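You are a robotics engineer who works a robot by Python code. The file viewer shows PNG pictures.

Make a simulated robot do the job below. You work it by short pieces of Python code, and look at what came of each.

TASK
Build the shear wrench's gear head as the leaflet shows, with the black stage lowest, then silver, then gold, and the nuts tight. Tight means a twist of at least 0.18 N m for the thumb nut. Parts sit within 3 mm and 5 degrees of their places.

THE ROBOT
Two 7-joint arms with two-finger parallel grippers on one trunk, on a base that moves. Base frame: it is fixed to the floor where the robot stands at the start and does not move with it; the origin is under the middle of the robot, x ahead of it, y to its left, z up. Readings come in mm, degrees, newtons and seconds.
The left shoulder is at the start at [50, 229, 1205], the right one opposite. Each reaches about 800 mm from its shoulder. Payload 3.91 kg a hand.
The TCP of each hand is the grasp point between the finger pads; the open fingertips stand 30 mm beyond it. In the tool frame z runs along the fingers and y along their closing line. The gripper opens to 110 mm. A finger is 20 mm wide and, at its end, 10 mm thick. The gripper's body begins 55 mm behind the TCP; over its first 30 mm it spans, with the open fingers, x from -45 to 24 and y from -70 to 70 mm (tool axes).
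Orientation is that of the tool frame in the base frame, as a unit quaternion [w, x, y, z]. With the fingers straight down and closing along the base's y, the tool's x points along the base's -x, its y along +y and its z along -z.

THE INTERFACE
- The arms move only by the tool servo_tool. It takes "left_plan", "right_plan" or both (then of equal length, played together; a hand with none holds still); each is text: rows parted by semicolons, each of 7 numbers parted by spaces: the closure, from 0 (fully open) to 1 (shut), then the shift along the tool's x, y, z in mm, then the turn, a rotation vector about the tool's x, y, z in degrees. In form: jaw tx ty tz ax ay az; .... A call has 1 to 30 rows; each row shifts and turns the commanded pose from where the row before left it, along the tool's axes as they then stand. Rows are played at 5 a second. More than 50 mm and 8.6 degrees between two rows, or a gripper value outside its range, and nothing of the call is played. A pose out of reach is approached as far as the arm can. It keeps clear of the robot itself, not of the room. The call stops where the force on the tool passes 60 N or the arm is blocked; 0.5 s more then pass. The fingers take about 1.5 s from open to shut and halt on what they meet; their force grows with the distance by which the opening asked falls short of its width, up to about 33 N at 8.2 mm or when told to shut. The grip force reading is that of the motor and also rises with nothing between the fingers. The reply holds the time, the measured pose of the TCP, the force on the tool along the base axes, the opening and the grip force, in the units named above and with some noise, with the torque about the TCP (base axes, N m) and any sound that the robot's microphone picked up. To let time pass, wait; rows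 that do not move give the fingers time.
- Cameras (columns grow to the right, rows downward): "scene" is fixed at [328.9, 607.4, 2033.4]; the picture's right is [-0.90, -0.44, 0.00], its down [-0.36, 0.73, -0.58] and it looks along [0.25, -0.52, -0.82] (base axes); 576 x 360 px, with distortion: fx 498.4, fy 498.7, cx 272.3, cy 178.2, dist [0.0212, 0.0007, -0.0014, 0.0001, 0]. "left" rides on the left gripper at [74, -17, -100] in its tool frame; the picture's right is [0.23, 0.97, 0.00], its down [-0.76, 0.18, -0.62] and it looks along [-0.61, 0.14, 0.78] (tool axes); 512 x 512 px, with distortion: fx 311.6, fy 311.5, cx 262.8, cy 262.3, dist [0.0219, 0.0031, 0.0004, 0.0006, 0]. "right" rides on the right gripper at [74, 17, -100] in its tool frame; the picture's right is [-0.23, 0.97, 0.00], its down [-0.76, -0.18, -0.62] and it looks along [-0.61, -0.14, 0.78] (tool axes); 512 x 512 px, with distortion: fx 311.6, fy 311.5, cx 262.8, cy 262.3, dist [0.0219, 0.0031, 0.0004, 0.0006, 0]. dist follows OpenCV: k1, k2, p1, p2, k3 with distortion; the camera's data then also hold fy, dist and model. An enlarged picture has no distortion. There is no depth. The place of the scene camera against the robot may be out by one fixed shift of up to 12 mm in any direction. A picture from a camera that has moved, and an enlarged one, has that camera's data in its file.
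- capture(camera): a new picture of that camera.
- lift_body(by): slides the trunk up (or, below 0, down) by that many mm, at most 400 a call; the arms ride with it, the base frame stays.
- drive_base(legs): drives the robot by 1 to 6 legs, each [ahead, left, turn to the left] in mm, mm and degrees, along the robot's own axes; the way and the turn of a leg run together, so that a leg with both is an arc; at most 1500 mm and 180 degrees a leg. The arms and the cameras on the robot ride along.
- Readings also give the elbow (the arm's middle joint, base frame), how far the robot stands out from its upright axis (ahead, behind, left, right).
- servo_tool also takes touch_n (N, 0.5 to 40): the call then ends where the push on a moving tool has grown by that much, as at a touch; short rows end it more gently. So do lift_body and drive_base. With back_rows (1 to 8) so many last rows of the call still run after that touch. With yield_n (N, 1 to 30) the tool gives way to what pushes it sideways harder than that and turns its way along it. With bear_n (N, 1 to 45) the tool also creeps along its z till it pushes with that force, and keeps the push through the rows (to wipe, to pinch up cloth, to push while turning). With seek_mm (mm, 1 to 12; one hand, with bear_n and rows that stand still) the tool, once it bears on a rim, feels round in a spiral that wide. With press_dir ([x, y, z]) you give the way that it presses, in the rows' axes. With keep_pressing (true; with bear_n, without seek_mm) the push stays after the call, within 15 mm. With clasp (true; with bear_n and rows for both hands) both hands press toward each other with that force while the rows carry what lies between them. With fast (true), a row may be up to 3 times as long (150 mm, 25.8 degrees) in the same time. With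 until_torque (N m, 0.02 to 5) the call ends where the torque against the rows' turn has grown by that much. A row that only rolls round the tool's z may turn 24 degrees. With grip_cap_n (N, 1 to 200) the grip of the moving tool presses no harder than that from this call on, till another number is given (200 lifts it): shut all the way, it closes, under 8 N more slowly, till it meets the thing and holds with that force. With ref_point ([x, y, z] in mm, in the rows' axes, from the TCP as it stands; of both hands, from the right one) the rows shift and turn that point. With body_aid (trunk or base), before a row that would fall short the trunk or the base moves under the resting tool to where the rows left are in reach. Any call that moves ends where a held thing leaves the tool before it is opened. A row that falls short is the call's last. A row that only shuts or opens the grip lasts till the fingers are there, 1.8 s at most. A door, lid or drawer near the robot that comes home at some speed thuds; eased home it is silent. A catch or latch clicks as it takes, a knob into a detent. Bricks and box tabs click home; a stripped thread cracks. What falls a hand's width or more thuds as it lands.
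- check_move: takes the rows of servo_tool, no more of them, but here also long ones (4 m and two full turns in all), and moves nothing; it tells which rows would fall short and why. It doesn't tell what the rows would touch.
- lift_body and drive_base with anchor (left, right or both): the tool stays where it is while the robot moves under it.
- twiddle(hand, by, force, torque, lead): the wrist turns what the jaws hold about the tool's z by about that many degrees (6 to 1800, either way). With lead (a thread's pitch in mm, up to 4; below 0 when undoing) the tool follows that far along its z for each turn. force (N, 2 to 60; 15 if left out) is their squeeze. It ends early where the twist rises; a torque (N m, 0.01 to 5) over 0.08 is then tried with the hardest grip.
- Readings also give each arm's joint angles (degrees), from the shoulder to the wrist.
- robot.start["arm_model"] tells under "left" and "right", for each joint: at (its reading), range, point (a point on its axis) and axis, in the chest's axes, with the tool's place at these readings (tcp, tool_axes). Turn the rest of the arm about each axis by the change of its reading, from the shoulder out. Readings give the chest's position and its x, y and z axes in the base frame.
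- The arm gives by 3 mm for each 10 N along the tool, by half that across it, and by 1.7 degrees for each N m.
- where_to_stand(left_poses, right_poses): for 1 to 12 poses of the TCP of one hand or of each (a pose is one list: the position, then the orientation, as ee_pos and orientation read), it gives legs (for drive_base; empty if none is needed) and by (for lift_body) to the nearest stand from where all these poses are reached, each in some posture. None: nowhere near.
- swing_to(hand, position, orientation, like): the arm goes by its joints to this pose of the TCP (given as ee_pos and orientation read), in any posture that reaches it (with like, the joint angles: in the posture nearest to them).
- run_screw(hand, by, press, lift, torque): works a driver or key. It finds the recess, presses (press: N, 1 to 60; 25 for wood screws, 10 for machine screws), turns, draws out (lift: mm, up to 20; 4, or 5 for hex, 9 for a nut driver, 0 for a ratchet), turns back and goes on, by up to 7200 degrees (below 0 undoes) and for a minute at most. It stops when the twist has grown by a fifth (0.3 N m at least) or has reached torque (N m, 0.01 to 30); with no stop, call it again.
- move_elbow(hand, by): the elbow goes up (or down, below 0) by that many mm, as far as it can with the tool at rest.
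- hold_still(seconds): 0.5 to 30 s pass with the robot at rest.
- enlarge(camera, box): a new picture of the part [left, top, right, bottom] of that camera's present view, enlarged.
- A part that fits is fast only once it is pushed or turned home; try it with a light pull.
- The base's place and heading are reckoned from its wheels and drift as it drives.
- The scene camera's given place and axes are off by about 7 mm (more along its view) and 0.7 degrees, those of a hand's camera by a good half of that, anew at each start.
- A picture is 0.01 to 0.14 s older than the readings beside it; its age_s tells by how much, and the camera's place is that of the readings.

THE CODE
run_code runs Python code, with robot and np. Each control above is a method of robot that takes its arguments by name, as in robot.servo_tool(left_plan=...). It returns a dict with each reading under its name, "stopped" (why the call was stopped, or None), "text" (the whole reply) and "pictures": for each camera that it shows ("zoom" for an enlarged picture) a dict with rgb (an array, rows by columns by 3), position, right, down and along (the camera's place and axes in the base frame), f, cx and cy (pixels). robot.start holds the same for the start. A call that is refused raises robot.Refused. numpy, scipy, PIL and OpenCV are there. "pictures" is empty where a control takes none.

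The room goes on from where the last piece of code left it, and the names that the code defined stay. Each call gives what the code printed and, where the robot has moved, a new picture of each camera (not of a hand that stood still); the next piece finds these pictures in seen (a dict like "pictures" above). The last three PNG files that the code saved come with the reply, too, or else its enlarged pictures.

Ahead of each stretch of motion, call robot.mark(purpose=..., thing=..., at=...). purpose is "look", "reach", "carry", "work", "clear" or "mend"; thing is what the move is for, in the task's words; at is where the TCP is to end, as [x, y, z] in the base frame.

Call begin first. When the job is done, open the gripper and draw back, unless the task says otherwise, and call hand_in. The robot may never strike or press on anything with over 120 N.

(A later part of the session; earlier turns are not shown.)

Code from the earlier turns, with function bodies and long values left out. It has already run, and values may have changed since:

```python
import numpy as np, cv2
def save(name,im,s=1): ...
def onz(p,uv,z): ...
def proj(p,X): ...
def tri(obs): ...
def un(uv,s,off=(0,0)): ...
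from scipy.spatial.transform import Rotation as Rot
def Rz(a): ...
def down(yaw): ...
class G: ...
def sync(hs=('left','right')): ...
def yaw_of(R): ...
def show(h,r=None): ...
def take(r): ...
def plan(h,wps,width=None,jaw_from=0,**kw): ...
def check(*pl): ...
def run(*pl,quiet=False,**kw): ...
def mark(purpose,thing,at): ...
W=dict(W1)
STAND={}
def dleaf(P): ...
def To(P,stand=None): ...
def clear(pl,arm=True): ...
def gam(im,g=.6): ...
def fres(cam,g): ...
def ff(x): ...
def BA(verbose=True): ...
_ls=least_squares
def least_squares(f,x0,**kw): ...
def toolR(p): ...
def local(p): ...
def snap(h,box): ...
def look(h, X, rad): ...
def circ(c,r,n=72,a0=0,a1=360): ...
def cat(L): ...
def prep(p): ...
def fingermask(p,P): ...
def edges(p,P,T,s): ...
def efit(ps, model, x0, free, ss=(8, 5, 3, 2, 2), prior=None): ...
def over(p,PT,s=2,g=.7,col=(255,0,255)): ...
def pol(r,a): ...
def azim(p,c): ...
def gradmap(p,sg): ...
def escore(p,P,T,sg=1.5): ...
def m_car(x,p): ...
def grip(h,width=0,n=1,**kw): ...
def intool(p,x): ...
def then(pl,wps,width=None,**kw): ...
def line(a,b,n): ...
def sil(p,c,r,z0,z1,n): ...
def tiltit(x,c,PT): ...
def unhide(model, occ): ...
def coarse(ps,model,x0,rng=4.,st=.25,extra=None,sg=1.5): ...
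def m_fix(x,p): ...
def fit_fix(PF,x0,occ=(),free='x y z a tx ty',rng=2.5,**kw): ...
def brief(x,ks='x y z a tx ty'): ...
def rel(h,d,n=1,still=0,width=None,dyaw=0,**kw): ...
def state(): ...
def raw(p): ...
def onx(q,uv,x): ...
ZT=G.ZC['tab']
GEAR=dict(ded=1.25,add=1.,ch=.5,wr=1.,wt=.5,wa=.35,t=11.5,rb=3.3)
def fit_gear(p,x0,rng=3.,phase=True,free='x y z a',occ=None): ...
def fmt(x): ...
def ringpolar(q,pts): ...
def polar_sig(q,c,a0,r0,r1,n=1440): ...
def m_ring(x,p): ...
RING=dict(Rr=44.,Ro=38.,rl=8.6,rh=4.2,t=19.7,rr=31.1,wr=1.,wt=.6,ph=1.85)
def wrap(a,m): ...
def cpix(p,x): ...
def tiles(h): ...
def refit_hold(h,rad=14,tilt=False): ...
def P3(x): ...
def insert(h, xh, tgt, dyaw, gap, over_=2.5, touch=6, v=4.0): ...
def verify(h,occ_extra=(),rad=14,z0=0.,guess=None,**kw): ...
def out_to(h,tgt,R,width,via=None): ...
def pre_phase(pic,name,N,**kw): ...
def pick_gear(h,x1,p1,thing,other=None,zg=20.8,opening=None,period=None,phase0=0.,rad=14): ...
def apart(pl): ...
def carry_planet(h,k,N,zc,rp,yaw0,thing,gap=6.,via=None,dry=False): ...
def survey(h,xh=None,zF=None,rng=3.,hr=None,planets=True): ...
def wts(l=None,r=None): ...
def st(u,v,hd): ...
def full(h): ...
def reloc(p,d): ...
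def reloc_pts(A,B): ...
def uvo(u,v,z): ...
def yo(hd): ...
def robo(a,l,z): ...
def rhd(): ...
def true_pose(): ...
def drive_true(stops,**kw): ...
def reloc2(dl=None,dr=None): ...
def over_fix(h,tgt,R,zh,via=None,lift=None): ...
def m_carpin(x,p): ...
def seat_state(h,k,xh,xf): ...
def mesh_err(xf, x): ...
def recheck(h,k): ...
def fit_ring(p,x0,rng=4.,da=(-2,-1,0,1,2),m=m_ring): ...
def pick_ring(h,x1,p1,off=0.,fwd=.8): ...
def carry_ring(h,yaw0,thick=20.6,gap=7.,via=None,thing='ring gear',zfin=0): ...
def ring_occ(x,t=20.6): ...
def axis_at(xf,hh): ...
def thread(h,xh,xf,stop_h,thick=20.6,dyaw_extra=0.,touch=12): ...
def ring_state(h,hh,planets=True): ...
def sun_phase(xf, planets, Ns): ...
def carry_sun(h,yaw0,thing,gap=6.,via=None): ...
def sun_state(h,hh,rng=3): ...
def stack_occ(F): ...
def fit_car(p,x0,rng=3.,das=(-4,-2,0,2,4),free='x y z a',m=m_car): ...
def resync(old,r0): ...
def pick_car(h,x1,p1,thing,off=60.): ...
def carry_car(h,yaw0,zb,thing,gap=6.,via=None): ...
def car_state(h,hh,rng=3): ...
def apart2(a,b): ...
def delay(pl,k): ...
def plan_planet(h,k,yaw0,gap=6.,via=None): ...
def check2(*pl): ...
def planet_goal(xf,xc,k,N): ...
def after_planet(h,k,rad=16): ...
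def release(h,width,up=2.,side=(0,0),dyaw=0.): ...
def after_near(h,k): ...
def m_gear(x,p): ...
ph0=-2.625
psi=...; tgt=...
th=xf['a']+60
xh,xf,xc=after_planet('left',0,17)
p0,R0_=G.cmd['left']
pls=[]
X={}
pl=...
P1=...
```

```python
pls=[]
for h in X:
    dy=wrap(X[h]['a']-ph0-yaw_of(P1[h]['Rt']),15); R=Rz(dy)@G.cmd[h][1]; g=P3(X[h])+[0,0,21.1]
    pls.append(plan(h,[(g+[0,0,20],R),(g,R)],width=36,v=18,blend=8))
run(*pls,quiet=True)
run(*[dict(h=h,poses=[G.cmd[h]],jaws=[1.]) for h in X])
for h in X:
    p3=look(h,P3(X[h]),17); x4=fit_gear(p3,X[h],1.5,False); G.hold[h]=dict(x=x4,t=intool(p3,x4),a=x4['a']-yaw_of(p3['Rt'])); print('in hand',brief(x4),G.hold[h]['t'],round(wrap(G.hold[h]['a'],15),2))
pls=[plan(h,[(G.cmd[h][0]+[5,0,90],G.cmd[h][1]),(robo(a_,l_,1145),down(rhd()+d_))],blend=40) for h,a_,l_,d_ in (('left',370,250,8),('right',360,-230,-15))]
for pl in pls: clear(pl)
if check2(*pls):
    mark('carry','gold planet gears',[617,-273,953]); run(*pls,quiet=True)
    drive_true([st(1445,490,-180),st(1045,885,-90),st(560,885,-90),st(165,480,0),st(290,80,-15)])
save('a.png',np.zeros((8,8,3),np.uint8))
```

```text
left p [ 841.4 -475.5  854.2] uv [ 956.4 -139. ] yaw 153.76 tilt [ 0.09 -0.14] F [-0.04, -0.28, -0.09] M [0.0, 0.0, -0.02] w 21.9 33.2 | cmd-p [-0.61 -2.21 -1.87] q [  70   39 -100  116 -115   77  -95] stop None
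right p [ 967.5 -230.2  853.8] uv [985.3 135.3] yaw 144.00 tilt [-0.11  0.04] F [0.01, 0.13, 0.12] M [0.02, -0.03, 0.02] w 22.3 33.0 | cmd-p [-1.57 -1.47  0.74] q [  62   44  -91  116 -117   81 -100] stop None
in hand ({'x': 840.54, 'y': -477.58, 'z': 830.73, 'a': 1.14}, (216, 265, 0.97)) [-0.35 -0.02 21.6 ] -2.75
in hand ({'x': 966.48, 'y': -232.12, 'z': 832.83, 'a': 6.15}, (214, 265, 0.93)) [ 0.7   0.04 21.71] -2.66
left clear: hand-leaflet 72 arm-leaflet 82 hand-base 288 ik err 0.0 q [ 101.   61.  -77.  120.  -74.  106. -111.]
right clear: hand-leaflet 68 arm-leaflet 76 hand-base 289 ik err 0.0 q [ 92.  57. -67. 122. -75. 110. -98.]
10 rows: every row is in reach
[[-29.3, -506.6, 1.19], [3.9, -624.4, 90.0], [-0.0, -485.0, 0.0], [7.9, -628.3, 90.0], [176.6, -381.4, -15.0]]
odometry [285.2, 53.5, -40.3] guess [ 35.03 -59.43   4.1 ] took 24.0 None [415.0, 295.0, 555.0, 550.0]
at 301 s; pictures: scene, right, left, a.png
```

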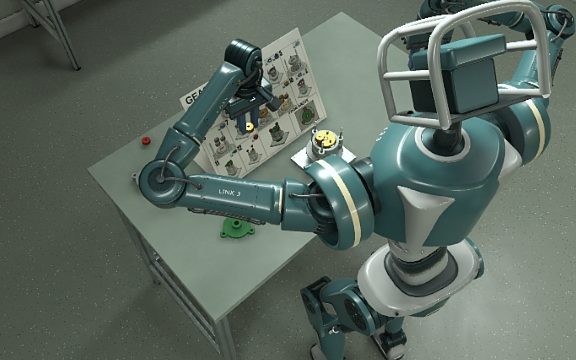

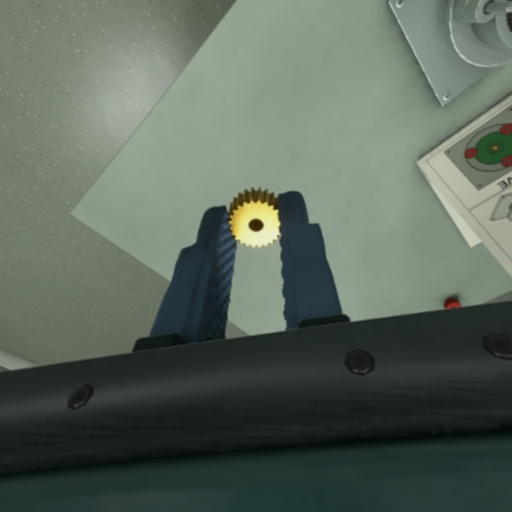

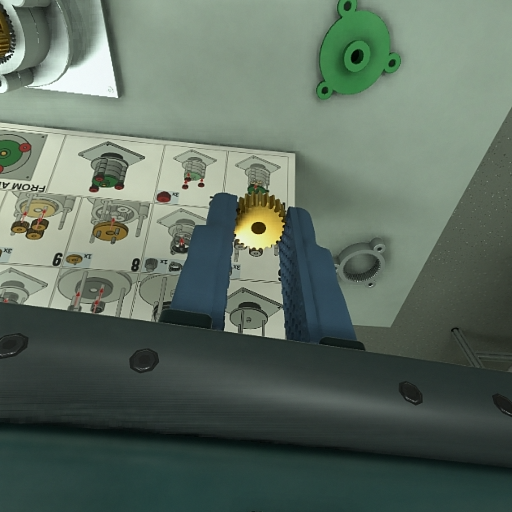

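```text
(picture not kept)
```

```python
reloc2({'cov1':(347,7),'cov2':(324,91),'cov3':(393,62),'bolt fL':(110,89),'ringL2':(378,247),'ringL3':(371,283)},{'bolt fR':(446,96),'bolt nR':(400,4)})
pl,tcp=plan_planet('right',2,G.F['a']-60,gap=8); clear(pl); apart(pl)
if check2(pl):
    mark('carry','gold planet gear',tcp); run(pl)
    ph,xh=refit_hold('right',17); xf,xc=survey('right',xh,rng=5); G.Fh['right']=dict(xf)
    tgt,psi=planet_goal(xf,xc,2,24); print(tgt-P3(xh),wrap(psi-xh['a'],15),{k:round(mesh_err(xf,x),2) for k,x in G.sv['planets'].items()})
    save('a.png',over(G.sv['pc'],G.sv['PT'],1.1,1))
```

```text
stand [ 35.52 -57.67   3.73] res [[2.6, -0.6], [2.1, -1.2], [1.0, 0.5], [0.6, 1.4], [-5.0, -3.2], [-4.3, -0.2], [0.0, 2.1], [3.1, 1.2]]
robot truly at [290.69  84.55] -15.36751996301513
yaw -85.14382289972409
right clear: hand-leaflet 118 arm-leaflet 201 hand-base 0 ik err 0.3 q [ 84.  18. -91. 102. -96.  88. -51.]
hands apart 92
10 rows: every row is in reach
right p [ 583.2 -213.7  973.1] uv [621.   11.7] yaw -84.89 tilt [-0.09  0.24] F [-0.7, 0.7, 0.0] M [-0.04, -0.01, 0.0] w 22.2 33.0 | cmd-p [ 0.97  0.11 -0.19] q [ 82  18 -90 102 -98  89 -52] stop None
held ({'x': 584.14, 'y': -212.83, 'z': 950.1, 'a': -221.9}, (131, 265, 0.71)) moved in hand [0.   0.01 1.1 ] 0.91
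base ({'x': 584.49, 'y': -192.39, 'z': 869.21, 'a': -25.55, 'tx': 0.02, 'ty': -0.16}, (221, 1728, 0.91))
carrier ({'x': 584.65, 'y': -192.92, 'z': 918.21, 'a': 34.37}, (178, 191, 0.8)) off [ 0.16 -0.52 49.  ] turn -0.08
 planet 0 off [0.25 0.18 0.15] phase -0.91 (268, 270, 0.89)
[  1.88   1.97 -19.89] -1.6969148953772049 {0: np.float64(-0.17)}
at 304 s; pictures: scene, right, a.png
```

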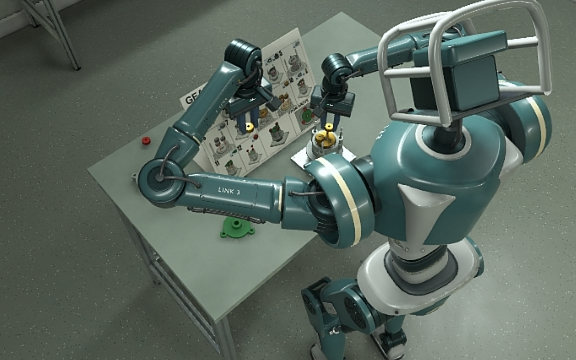

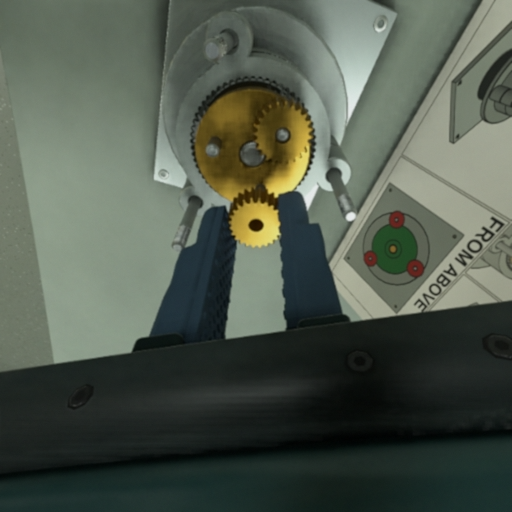

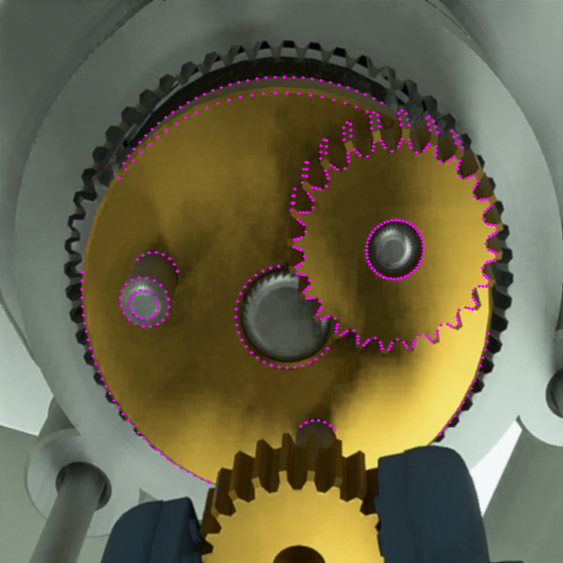

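```python
xa=fit_gear(ph,dict(xh,_az={}),1.5,True); print(brief(xa),intool(ph,xa))
xb=efit(ph,m_gear,dict(xa,tx=0.,ty=0.),'x y z a tx ty',(5,4,3,2,2)); print(brief(xb),intool(ph,xb))
save('a.png',np.hstack([over(ph,m_gear(xh,ph),1.3,.8),over(ph,m_gear(xb,ph),1.3,.8)]))
ph2,xl=refit_hold('left',17,tilt=True)
```

```text
({'x': 584.13, 'y': -212.87, 'z': 949.99, 'a': -224.95}, (210, 265, 0.91)) [ 0.67  0.03 22.92]
({'x': 584.13, 'y': -212.89, 'z': 949.95, 'a': -224.95, 'tx': -0.05, 'ty': 0.01}, (211, 265, 0.9)) [ 0.65  0.03 22.96]
held ({'x': 726.89, 'y': 4.93, 'z': 1121.85, 'a': -184.06}, (157, 265, 0.68)) moved in hand [-0.06  0.    1.34] 1.06
  tilt ({'x': 726.88, 'y': 4.95, 'z': 1121.87, 'a': -184.09, 'tx': -0.14, 'ty': 0.44}, (146, 265, 0.71))
at 304 s; pictures: a.png
```

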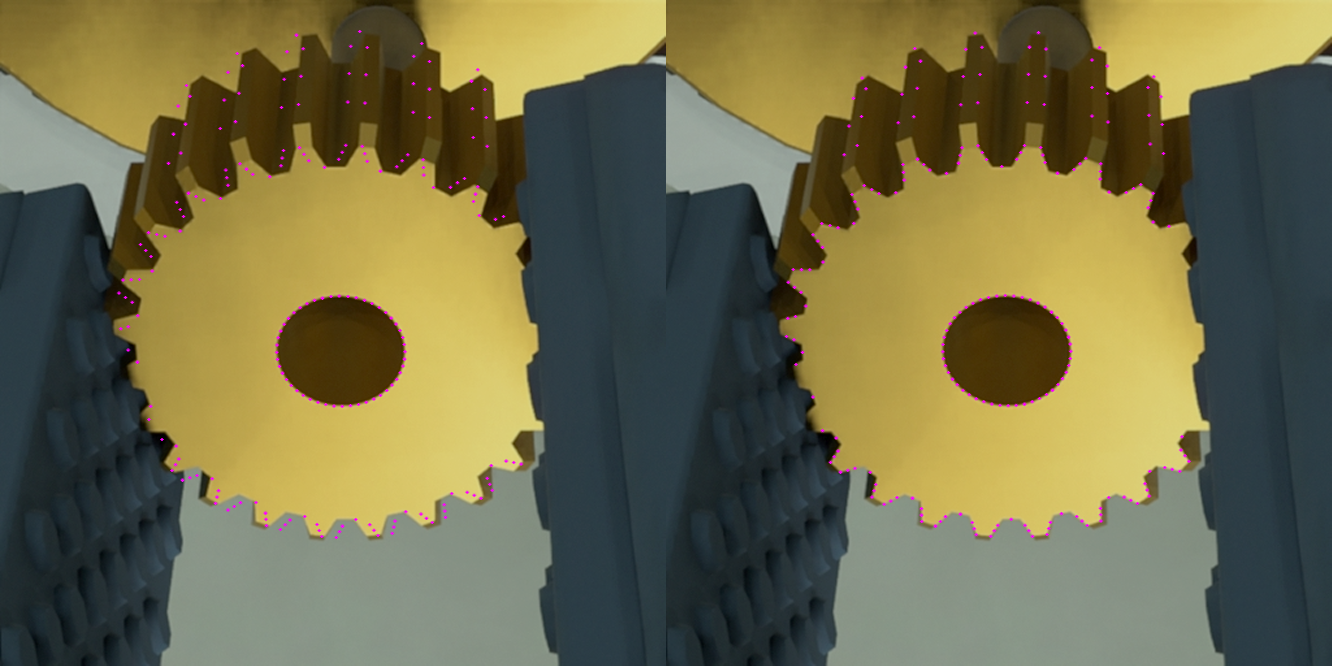

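```python
xh=xa; G.hold['right'].update(x=xa,t=intool(ph,xa),a=xa['a']-yaw_of(ph['Rt']))
xl=fit_gear(ph2,dict(xl,_az={}),1.5,True); G.hold['left'].update(x=xl,t=intool(ph2,xl),a=xl['a']-yaw_of(ph2['Rt'])); print(brief(xl),G.hold['left']['t'],wrap(G.hold['left']['a'],15))
r=insert('right',xh,tgt+[0,.1,0],wrap(psi-xh['a'],15),8,touch=10,over_=1.0,v=3.)
xh,xf,xc=after_planet('right',2,17)
```

```text
({'x': 726.87, 'y': 4.93, 'z': 1121.88, 'a': -187.94}, (217, 265, 0.91)) [-0.39 -0.03 22.92] -5.568941820338523
shift [  1.91   2.11 -19.78] turn 1.35
right p [ 586.4 -211.5  953.2] uv [623.2  14.9] yaw -83.68 tilt [-0.09  0.24] F [-0.2, -0.59, 0.18] M [-0.02, 0.0, 0.02] w 22.2 32.9 | cmd-p [-0.32  0.02 -1.06] q [ 81  18 -92 100 -99  87 -54] stop None
held ({'x': 586.02, 'y': -210.73, 'z': 929.25, 'a': -223.54}, (211, 265, 0.93)) moved in hand [ 0.01  0.01 -0.04] -0.01
base ({'x': 584.52, 'y': -192.29, 'z': 868.12, 'a': -25.41, 'tx': 0.03, 'ty': -0.06}, (211, 1686, 0.85))
carrier ({'x': 584.83, 'y': -192.85, 'z': 917.12, 'a': 34.65}, (152, 175, 0.84)) off [ 0.31 -0.57 49.  ] turn 0.06
 planet 0 off [0.25 0.08 0.15] phase -1.29 (263, 265, 0.9)
(rad,tan) pin [0.56 0.35] planet [0.47 0.1 ] top 61.13 mesh -0.08 {0: np.float64(-0.34)} xy [ 0.13 -0.46  0.13]
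at 306 s; pictures: scene, right, a.png
```

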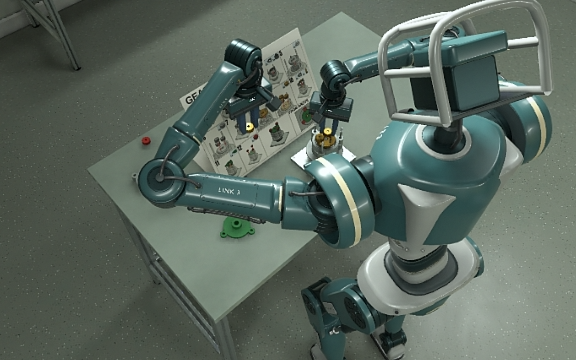

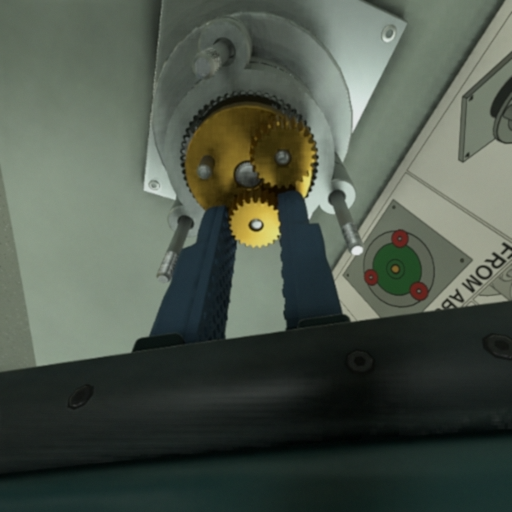

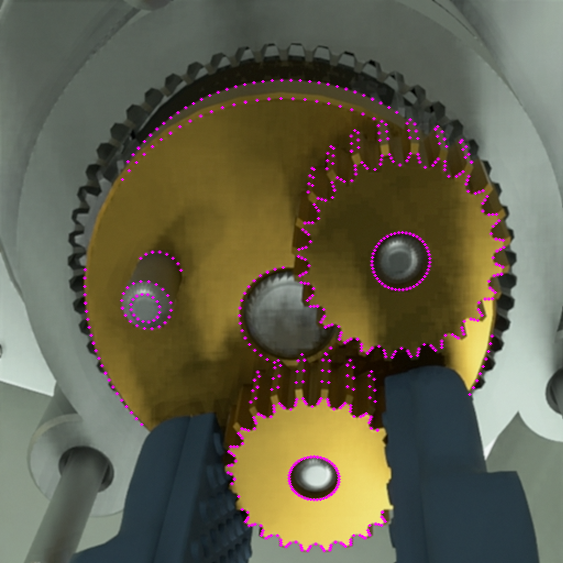

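```python
G.stage['placed']=[0,2]; G.Fh['right']=dict(xf,z=869.2); G.Fh['left']=dict(xf,z=870.5)
wait=uvo(610,-240,1020)
mark('clear','gold planet gear',wait)
release('right',31,up=0.)
p0,R0_=G.cmd['right']
plr=plan('right',[(np.r_[p0[:2],998],R0_)],v=28,ease=False); plr=then(plr,[(uvo(655,-100,1012),Rz(20)@R0_),(wait,down(-30))],width=30,blend=30)
pll,tcp=plan_planet('left',1,xf['a'],gap=8); pll=delay(pll,4); clear(pll); apart2(pll,plr)
if check2(pll,plr):
    mark('carry','gold planet gear',tcp); run(pll,plr)
    ph,xh=refit_hold('left',17); xf,xc=survey('left',xh,zF=870.5,rng=5); G.Fh['left']=dict(xf)
    tgt,psi=planet_goal(xf,xc,1,24); print(tgt-P3(xh),wrap(psi-xh['a'],15),{k:round(mesh_err(xf,x),2) for k,x in G.sv['planets'].items()})
    save('a.png',np.hstack([over(G.sv['pc'],G.sv['PT'],1.1,1),over(ph,m_gear(xh,ph),1.1,1)]))
```

```text
yaw -22.467448231471113
left clear: hand-leaflet 163 arm-leaflet 182 hand-base 0 ik err 0.0 q [ 84.  17. -94. 107. -97.  87. -72.]
hands apart 88
14 rows: every row is in reach
left p [ 567.4 -184.1  974.3] uv [595.6  33.5] yaw -22.48 tilt [ 0.09 -0.13] F [-0.7, 0.7, -0.6] M [0.01, 0.0, 0.03] w 21.9 33.1 | cmd-p [ 0.51 -0.29 -0.68] q [ 85  17 -92 107 -96  88 -72] stop None
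right p [ 438.2 -376.7 1020.6] uv [ 544.8 -192.7] yaw -30.02 tilt [0.17 0.19] F [0.0, -0.5, -0.2] M [0.02, 0.01, 0.01] w 30.0 0.1 | cmd-p [-0.26  1.29 -0.6 ] q [  86   58  -84  119  -90   93 -130] stop None
held ({'x': 568.23, 'y': -184.55, 'z': 950.86, 'a': -177.95}, (215, 265, 0.94)) moved in hand [ 0.06 -0.01 -0.16] -0.04
base ({'x': 584.09, 'y': -192.93, 'z': 869.47, 'a': -25.18, 'tx': -0.03, 'ty': 0.02}, (245, 1668, 0.91))
carrier ({'x': 584.39, 'y': -193.44, 'z': 918.47, 'a': 32.82}, (98, 109, 0.98)) off [ 0.3  -0.51 49.  ] turn -2.00
 planet 0 off [-0.24  0.6   0.15] phase -4.19 (97, 166, 1.0)
 planet 2 off [0.26 0.11 0.15] phase -2.17 (14, 229, 1.0)
[  0.15  -0.67 -20.39] 1.56803612221006 {0: np.float64(-0.24), 2: np.float64(-0.2)}
at 310 s; pictures: scene, right, left, a.png
```

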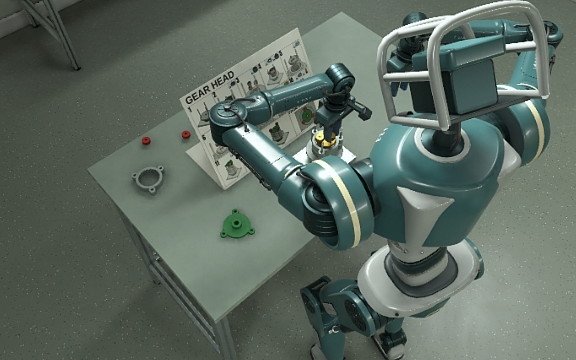

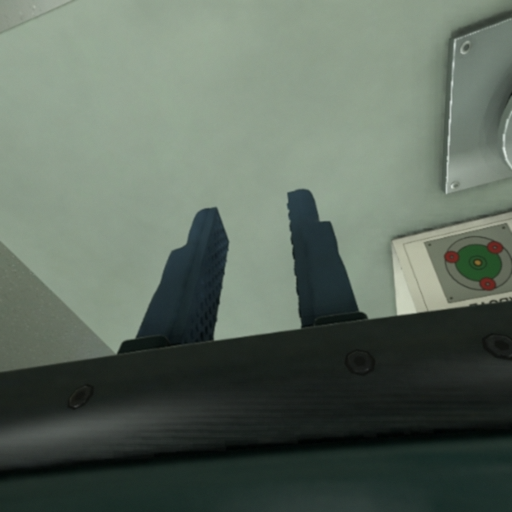

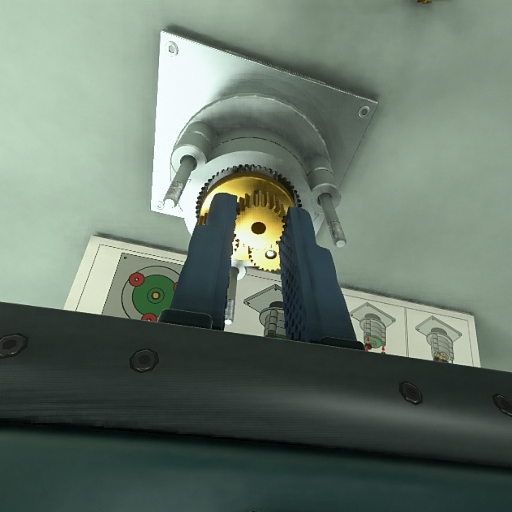

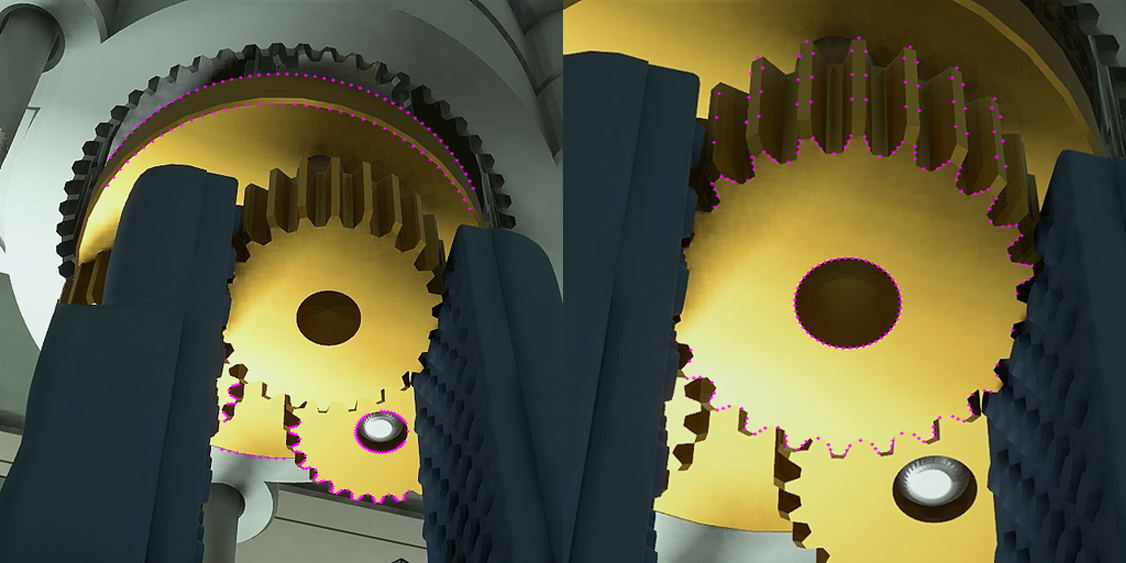

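```python
xc['a']=xf['a']+60.; tgt,psi=planet_goal(xf,xc,1,24)
r=insert('left',xh,tgt+[-.05,.1,0],wrap(psi-xh['a'],15),8,touch=10,over_=1.1,v=3.)
xh,xf,xc=after_near('left',1)
```

```text
shift [ -0.18  -1.12 -20.39] turn -1.52
left p [ 566.9 -185.9  954.1] uv [595.8  31.7] yaw -23.90 tilt [ 0.2  -0.16] F [0.04, 0.89, 2.13] M [0.01, -0.06, -0.02] w 21.9 32.9 | cmd-p [ 0.83  0.39 -1.98] q [ 83  17 -94 106 -98  86 -74] stop None
held ({'x': 568.02, 'y': -185.73, 'z': 929.42, 'a': -179.31}, (216, 265, 0.92)) moved in hand [ 0.09 -0.03 -0.21] -0.01
base ({'x': 584.51, 'y': -192.69, 'z': 868.36, 'a': -25.22, 'tx': -0.19, 'ty': 0.04}, (242, 1614, 0.9))
carrier off [ 0.15 -0.38] turn 0.55 (92, 198, 0.68) | (rad,tan) pin [-0.3   0.45] planet [-0.12  0.73] top 61.06 mesh err mm 0.43
at 313 s; pictures: scene, left, a.png
```

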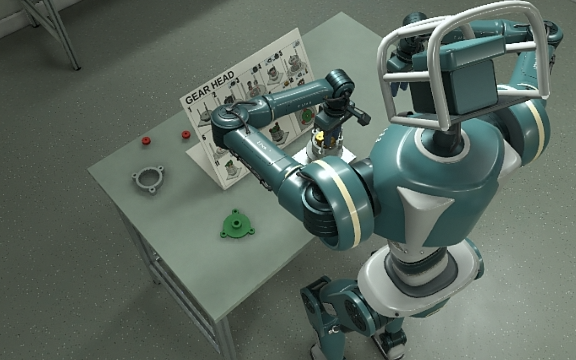

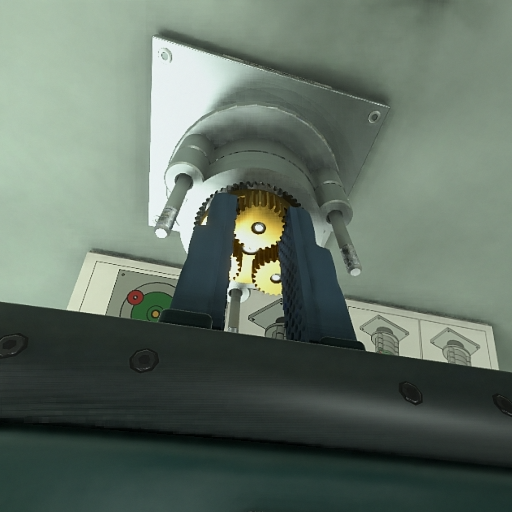

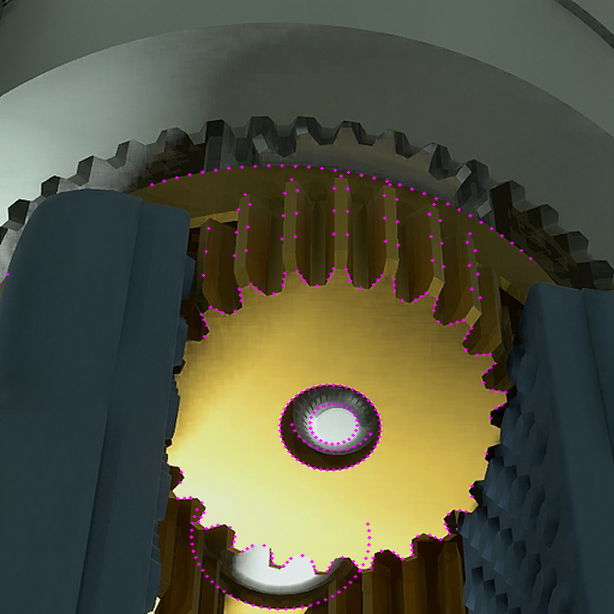

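```python
G.stage['placed']=[0,1,2]; G.Fh['left']=dict(xf,z=869.5)
mark('clear','gold planet gear',G.cmd['left'][0]+[0,0,50])
release('left',31,up=.3)
cL=To(np.array([1036.2,45.95,842.])); aL=15.93-STAND[G.stand][2]; tg=np.r_[cL[:2],ZT+36.4+45]
pl=out_to('left',tg,down(aL),96,via=[(uvo(680,130,1008),down(-15)),(uvo(770,385,975),down(3))]); clear(pl)
if check2(pl):
    mark('reach','ring gear',tg-[0,0,45]); run(pl)
    p1=look('left',cL,60); x1=fit_ring(p1,dict(RING,x=cL[0],y=cL[1],z=cL[2]-1,a=aL),6); print(brief(x1),intool(p1,x1),yaw_of(p1['Rt']))
    print(fmt(efit(p1,m_ring,x1,'x y z a Ro rl rh t ph rr wr',(2,2))))
    g=P3(x1)+[0,0,15.5]; check2(plan('left',[(g,G.cmd['left'][1])],width=88))
    save('a.png',over(p1,m_ring(x1,p1),1,1))
```

```text
left clear: hand-leaflet 40 arm-leaflet 90 hand-base 0 ik err 0.3 q [  78.   50.  -91.   47.  -88.   77. -131.]
20 rows: every row is in reach
left p [1022.9   77.7  904.4] uv [925.6 442.3] yaw 12.29 tilt [-0.11 -0.01] F [-0.2, -0.6, -0.2] M [-0.02, 0.0, 0.0] w 96.3 0.0 | cmd-p [ 0.05  0.07 -1.64] q [  79   51  -92   48  -88   77 -131] stop None
({'x': 1025.63, 'y': 76.94, 'z': 839.0, 'a': 12.05}, (404, 409, 0.95)) [-2.75 -1.35 63.75] 12.484385012408511
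{'Rr': 44.0, 'Ro': 38.0, 'rl': 8.7, 'rh': 4.36, 't': 20.73, 'rr': 31.16, 'wr': 0.81, 'wt': 0.6, 'ph': 1.92, 'x': 1025.64, 'y': 76.95, 'z': 838.99, 'a': 12.06, 'teeth': 1, '_q': (405, 409, 0.95)}
2 rows: every row is in reach
at 318 s; pictures: scene, left, a.png
```

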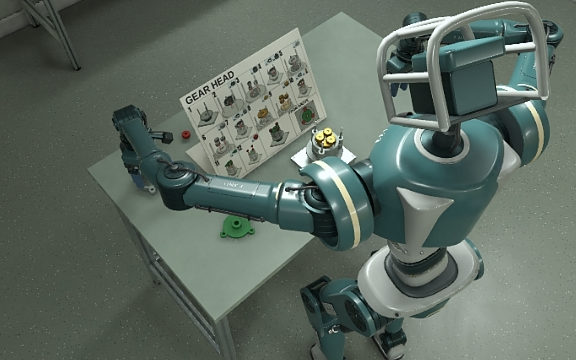

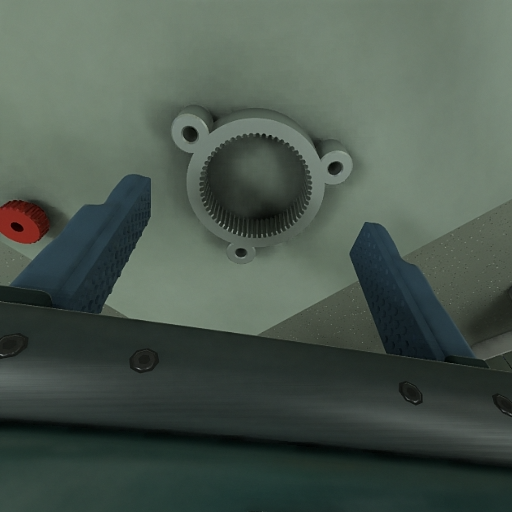

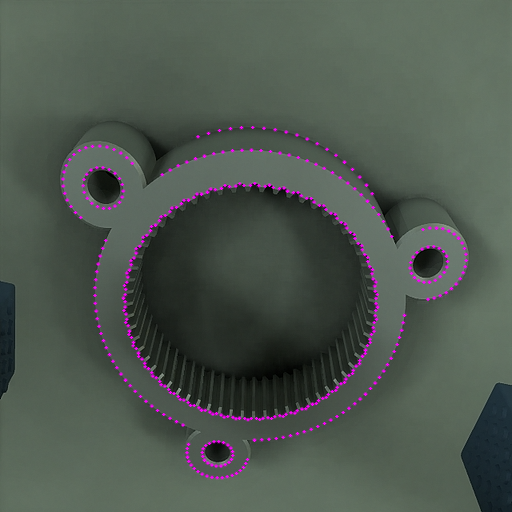

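```python
p3,x4=pick_ring('left',x1,p1)
carry_ring('left',-25,via=[(uvo(760,385,985),down(3)),(uvo(675,130,1014),down(-17))],zfin=41)
ph,xh=refit_hold('left',56,tilt=True)
T=tiles('left'); xf,mm=fit_fix(T,G.Fh['left'],ring_occ(xh)+stack_occ(G.Fh['left']),rng=3,z0=41.5); print('base',brief(xf),axis_at(xf,xh['z']-xf['z'])-P3(xh),xh['z']-xf['z'],xf['a']-xh['a'])
pa=local(snap('left',[90,0,430,340]))
save('a.png',over(pa,cat([m_ring(xh,pa),mm(xf,pa)]),1.5))
```

```text
left p [1027.2   76.5  855. ] uv [930.  442.8] yaw 11.82 tilt [-0.24  0.09] F [-0.11, 0.03, -0.07] M [0.01, -0.01, 0.01] w 75.7 32.9 | cmd-p [-0.79  0.61 -0.5 ] q [  73   46  -92   39  -86   72 -136] stop None
in hand ({'x': 1026.07, 'y': 76.99, 'z': 839.39, 'a': 12.04}, (398, 409, 0.95)) [ 0.31 -0.05 15.11] 0.13
left clear: hand-leaflet 41 arm-leaflet 89 hand-base 13 ik err 0.1 q [ 89.  17. -91. 104. -92.  89. -78.]
hands apart 90
left 22 rows: every row is in reach
yaw -25.349196804875582
left p [ 583.3 -192.3  996.8] uv [613.4  31.6] yaw -25.41 tilt [0.36 0.04] F [-0.2, 0.4, -3.4] M [0.0, 0.01, 0.01] w 75.0 31.9 | cmd-p [ 1.51 -0.47  1.91] q [ 88  18 -91 104 -92  89 -78] stop None
held ({'x': 583.72, 'y': -191.67, 'z': 983.92, 'a': -25.21}, (188, 409, 0.48)) moved in hand [ 1.17  0.54 -0.32] -0.08
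  tilt ({'x': 583.73, 'y': -191.72, 'z': 984.03, 'a': -25.34, 'tx': 0.05, 'ty': -0.06}, (188, 409, 0.49))
base ({'x': 583.6, 'y': -192.92, 'z': 869.86, 'a': -25.22, 'tx': -0.12, 'ty': 0.07}, (164, 1014, 0.93)) [ 0.02 -1.01 -0.  ] 114.05980241045586 -0.017070064445547928
at 325 s; pictures: scene, left, a.png
```

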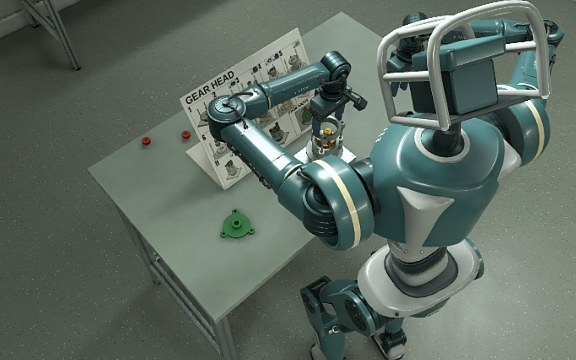

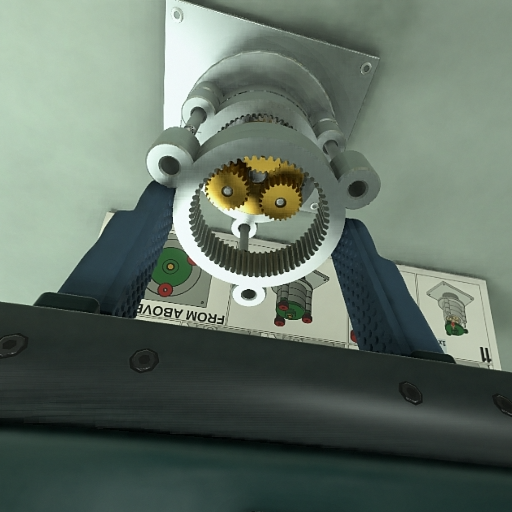

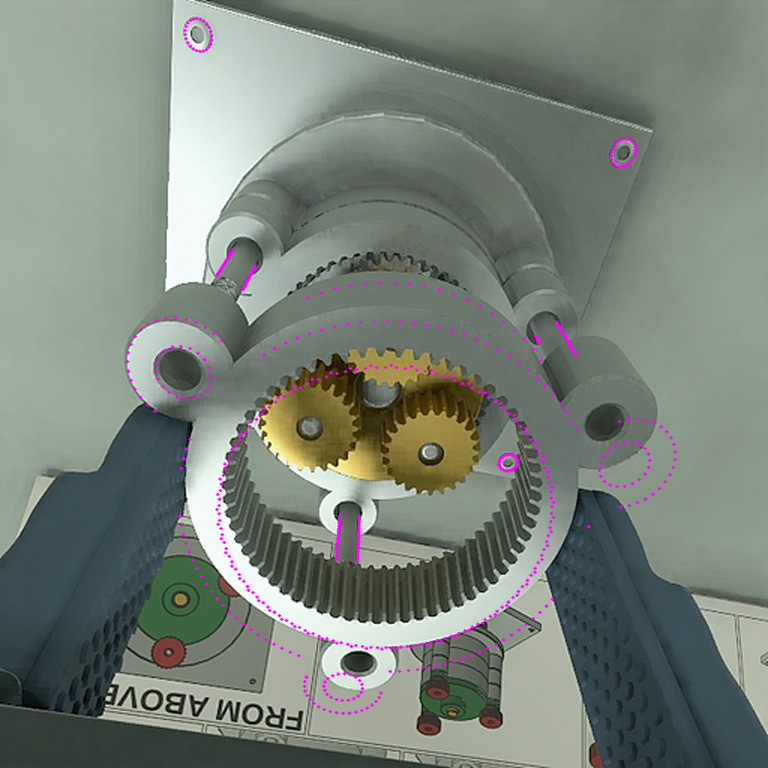

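```python
o1=onz(pa,un((178,368),1.5),984); o2=onz(pa,un((604,421),1.5),984); o3=onz(pa,un((359,661),1.5),984)
c_,a_=ringpolar(None,np.array([o1,o2,o3])); print(c_,a_,[np.linalg.norm(k-c_).round(1) for k in (o1,o2,o3)])
ph=look('left',c_,58); x=dict(RING,x=c_[0],y=c_[1],z=984.,a=a_,tx=0.,ty=0.,teeth=0)
x=efit(ph,m_ring,x,'x y z a tx ty',(12,9,6,4,3)); x['teeth']=1; x=efit(ph,m_ring,x,'x y z a tx ty',(3,2,2)); print(brief(x),intool(ph,x),x['a']-yaw_of(ph['Rt']))
save('a.png',over(ph,m_ring(x,ph),1.4,1))
s0=robot.start['pictures']['scene']['rgb']; s1=robot.capture(camera='scene')['pictures']['scene']['rgb']
save('b.png',np.hstack([s0[20:250,100:340],s1[20:250,100:340],np.clip(np.abs(s0.astype(int)-s1)*3,0,255).astype(np.uint8)[20:250,100:340]]),2)
```

```text
[ 577.94 -191.04  984.  ] -19.924550375993178 [np.float64(40.8), np.float64(40.6), np.float64(40.9)]
({'x': 579.15, 'y': -191.85, 'z': 977.61, 'a': -19.41, 'tx': 0.27, 'ty': -5.15}, (255, 409, 0.53)) [ 5.56 -1.64 21.08] 5.8527089268048655
at 325 s; pictures: a.png, b.png
```

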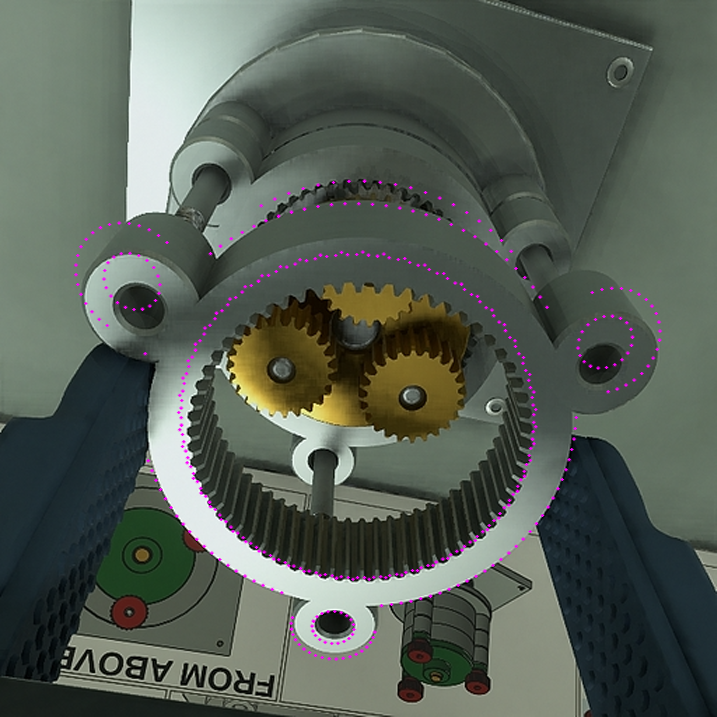

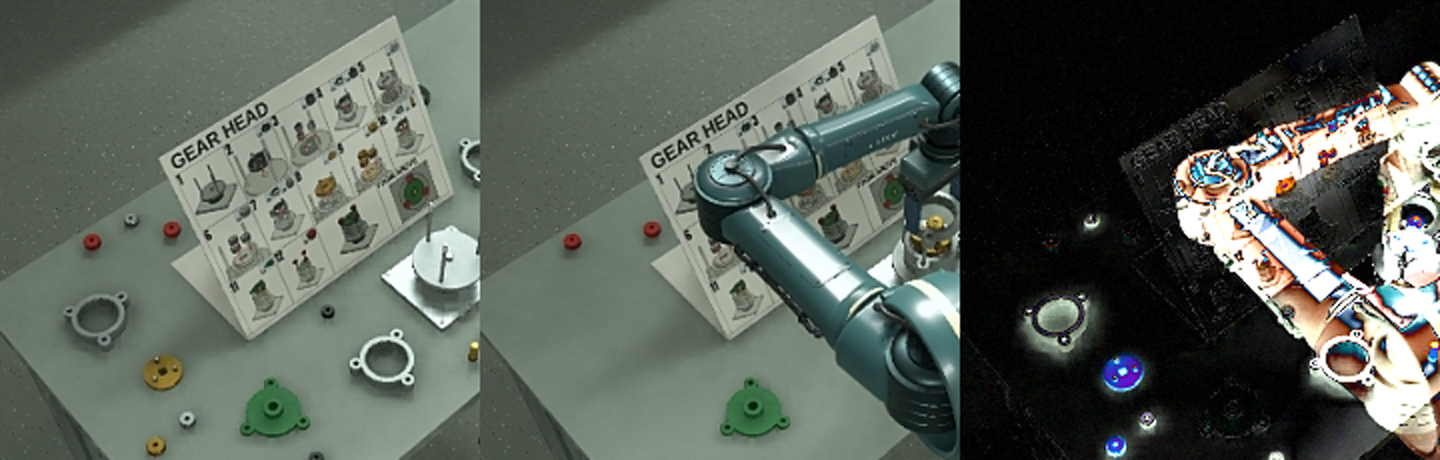

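```python
uvs=[un((138,305),1.4),un((601,362),1.4),un((334,624),1.4)]
def f(v):
    c=v[:3]; R=Rot.from_rotvec(np.radians([v[4],v[5],0])).as_matrix()
    return np.r_[(proj(ph,np.array([c+R@pol(44,v[3]+d) for d in (240,120,0)]))-uvs).ravel(),v[4:]*.3]
s=_ls(f,[580,-191,976,-20,0,0]); print(s.x,s.fun)
x=dict(RING,x=s.x[0],y=s.x[1],z=s.x[2],a=s.x[3],tx=s.x[4],ty=s.x[5],teeth=0)
x=efit(ph,m_ring,x,'x y z a tx ty',(6,4,3)); x['teeth']=1; x=efit(ph,m_ring,x,'x y z a tx ty',(3,2,2)); print(brief(x),intool(ph,x),x['a']-yaw_of(ph['Rt']))
save('a.png',over(ph,m_ring(x,ph),1.6,1)); print('bottom over tips',x['z']-20.5-xf['z']-85)
```

```text
[ 582.99 -192.28  975.85  -19.95   -0.16   -0.63] [-0.01  0.01  0.01  0.   -0.01 -0.02 -0.05 -0.19]
({'x': 583.79, 'y': -192.29, 'z': 975.66, 'a': -20.16, 'tx': -0.19, 'ty': -0.05}, (395, 409, 0.97)) [ 1.17 -0.06 23.05] 5.0955245436133865
bottom over tips 0.3016322415264767
at 325 s; pictures: a.png
```

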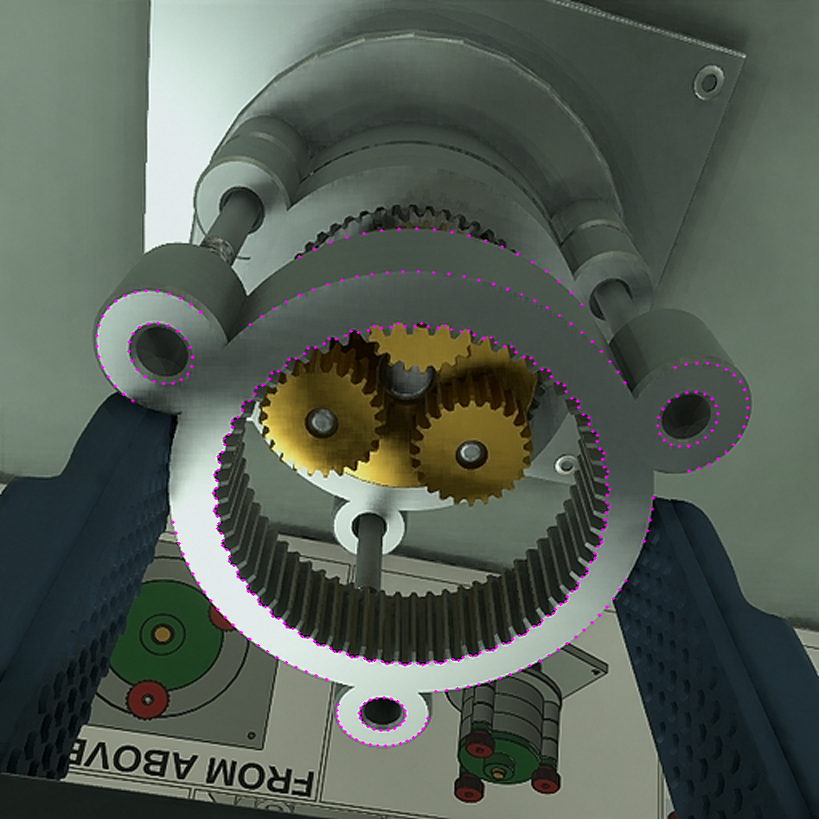

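```python
xh=dict(x); xh.pop('tx'); xh.pop('ty'); G.hold['left'].update(x=xh,t=intool(ph,xh),a=xh['a']-yaw_of(ph['Rt']))
G.Fh['left']=dict(xf)
p0,R=G.cmd['left']; dy=wrap(xf['a']-xh['a'],120); R1_=Rz(dy)@R; a_=axis_at(xf,xh['z']-xf['z'])-Rz(dy)@(P3(xh)-p0); print(a_-p0,dy)
mark('mend','ring gear',a_-[0,0,21])
ps=[(p0+[0,0,2.5],Rz(dy*.3)@R),(a_+[0,0,3],R1_),(a_+[0,0,2],R1_),(a_+[0,0,0],R1_),(a_-[0,0,3],R1_),(a_-[0,0,7],R1_),(a_-[0,0,12],R1_),(a_-[0,0,17],R1_),(a_-[0,0,20.5],R1_)]
r=run(dict(h='left',poses=ps,jaws=[1.]*len(ps)),touch_n=10)
if not r['stopped']: xh,xf=ring_state('left',85.3)
```

```text
[-0.11 -0.5  -0.  ] -5.060595910323713
left p [ 585.5 -193.3  979. ] uv [615.8  31.5] yaw -30.60 tilt [0.25 0.05] F [-0.2, 0.1, -3.3] M [0.02, 0.0, -0.02] w 75.0 31.9 | cmd-p [-0.8   0.02 -0.79] q [ 86  17 -93 104 -94  88 -84] stop None
held ({'x': 583.73, 'y': -192.71, 'z': 955.15, 'a': -25.28}, (396, 409, 0.95)) moved in hand [-0.02 -0.01  0.01] 0.06
base ({'x': 583.91, 'y': -192.53, 'z': 869.24, 'a': -25.25, 'tx': -0.17, 'ty': 0.11}, (128, 798, 0.99)) ring off [-0.35 -0.44  0.  ] top 85.91 turn -0.03
 planet 0 (rad,tan) [ 0.08 -0.58] mesh to base -0.07 to ring -0.01 (262, 265, 0.98)
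 planet 1 (rad,tan) [-0.47  0.89] mesh to base 0.37 to ring 0.14 (109, 110, 0.94)
 planet 2 (rad,tan) [ 0.59 -0.  ] mesh to base 0.09 to ring 0.31 (270, 270, 0.96)
at 327 s; pictures: scene, left, a.png
```

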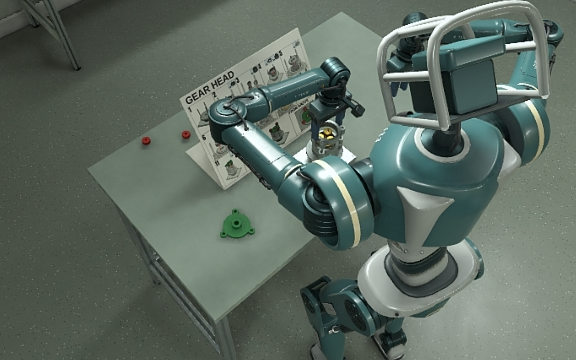

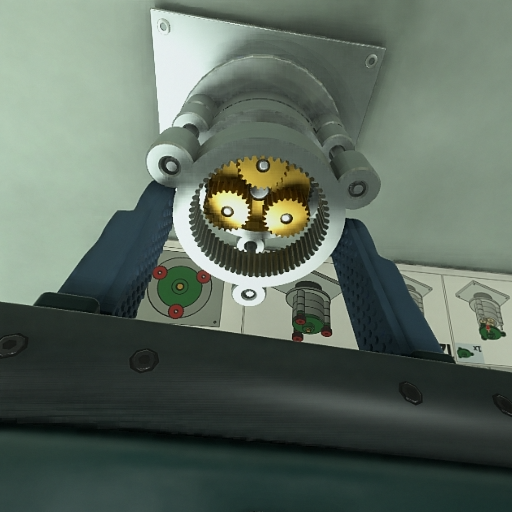

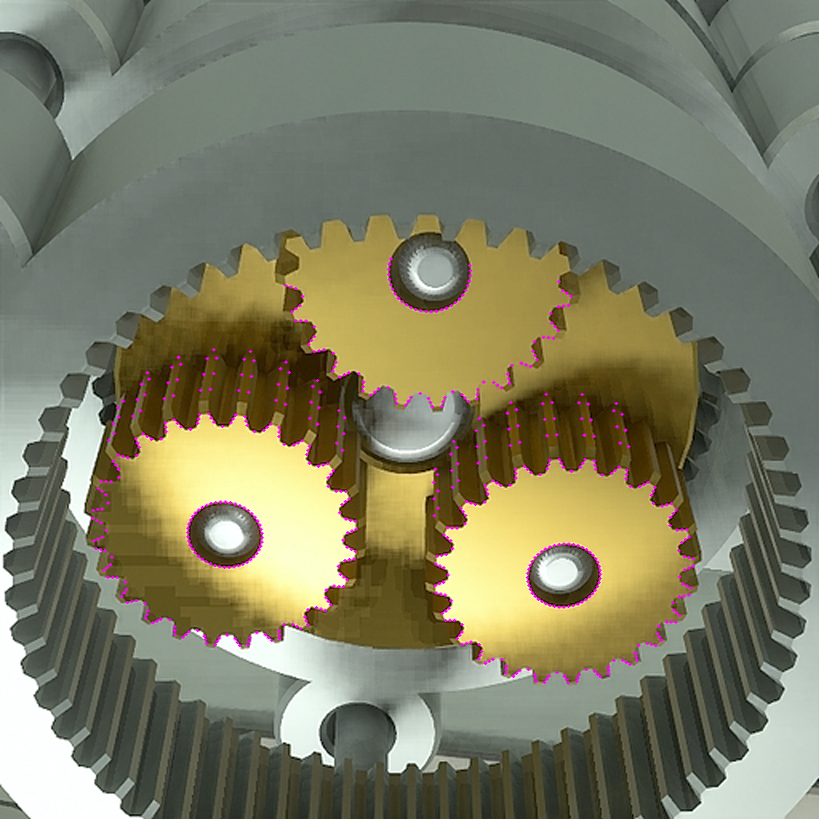

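```python
import inspect
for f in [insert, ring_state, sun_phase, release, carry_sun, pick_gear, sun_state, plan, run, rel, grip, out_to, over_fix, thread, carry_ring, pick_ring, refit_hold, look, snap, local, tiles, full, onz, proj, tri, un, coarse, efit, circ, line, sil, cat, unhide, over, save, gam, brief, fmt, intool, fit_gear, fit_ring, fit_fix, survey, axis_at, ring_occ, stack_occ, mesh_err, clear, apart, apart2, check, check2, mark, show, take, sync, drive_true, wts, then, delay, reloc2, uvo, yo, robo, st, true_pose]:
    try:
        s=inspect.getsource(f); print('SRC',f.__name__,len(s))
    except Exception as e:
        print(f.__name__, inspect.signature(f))
print(brief(xh) if callable(brief) else '')
print({k:v for k,v in G.stage.items()})
```

```text
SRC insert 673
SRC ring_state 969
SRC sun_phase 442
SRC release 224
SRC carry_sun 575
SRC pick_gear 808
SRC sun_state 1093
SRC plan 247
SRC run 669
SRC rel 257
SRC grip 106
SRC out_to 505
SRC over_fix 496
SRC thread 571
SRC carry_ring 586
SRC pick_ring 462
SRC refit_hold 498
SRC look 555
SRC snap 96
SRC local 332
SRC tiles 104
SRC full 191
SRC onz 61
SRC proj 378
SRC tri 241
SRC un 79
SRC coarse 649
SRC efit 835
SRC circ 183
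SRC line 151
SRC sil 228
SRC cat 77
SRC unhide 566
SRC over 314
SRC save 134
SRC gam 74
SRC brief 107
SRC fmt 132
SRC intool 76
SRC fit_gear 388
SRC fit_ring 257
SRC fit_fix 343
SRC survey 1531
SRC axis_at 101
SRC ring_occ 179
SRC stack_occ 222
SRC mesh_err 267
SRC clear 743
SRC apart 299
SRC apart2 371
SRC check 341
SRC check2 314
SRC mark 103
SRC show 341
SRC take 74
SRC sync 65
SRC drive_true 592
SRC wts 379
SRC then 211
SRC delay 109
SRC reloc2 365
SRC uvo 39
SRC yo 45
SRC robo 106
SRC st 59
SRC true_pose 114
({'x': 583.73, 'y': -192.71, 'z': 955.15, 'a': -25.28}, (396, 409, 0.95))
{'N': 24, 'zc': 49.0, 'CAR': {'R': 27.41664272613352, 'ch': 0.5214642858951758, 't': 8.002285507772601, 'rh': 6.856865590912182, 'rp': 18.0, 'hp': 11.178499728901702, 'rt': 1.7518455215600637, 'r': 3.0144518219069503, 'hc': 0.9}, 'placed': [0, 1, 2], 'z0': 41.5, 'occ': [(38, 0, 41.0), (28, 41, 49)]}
at 327 s; pictures: none, as the robot has not moved
```

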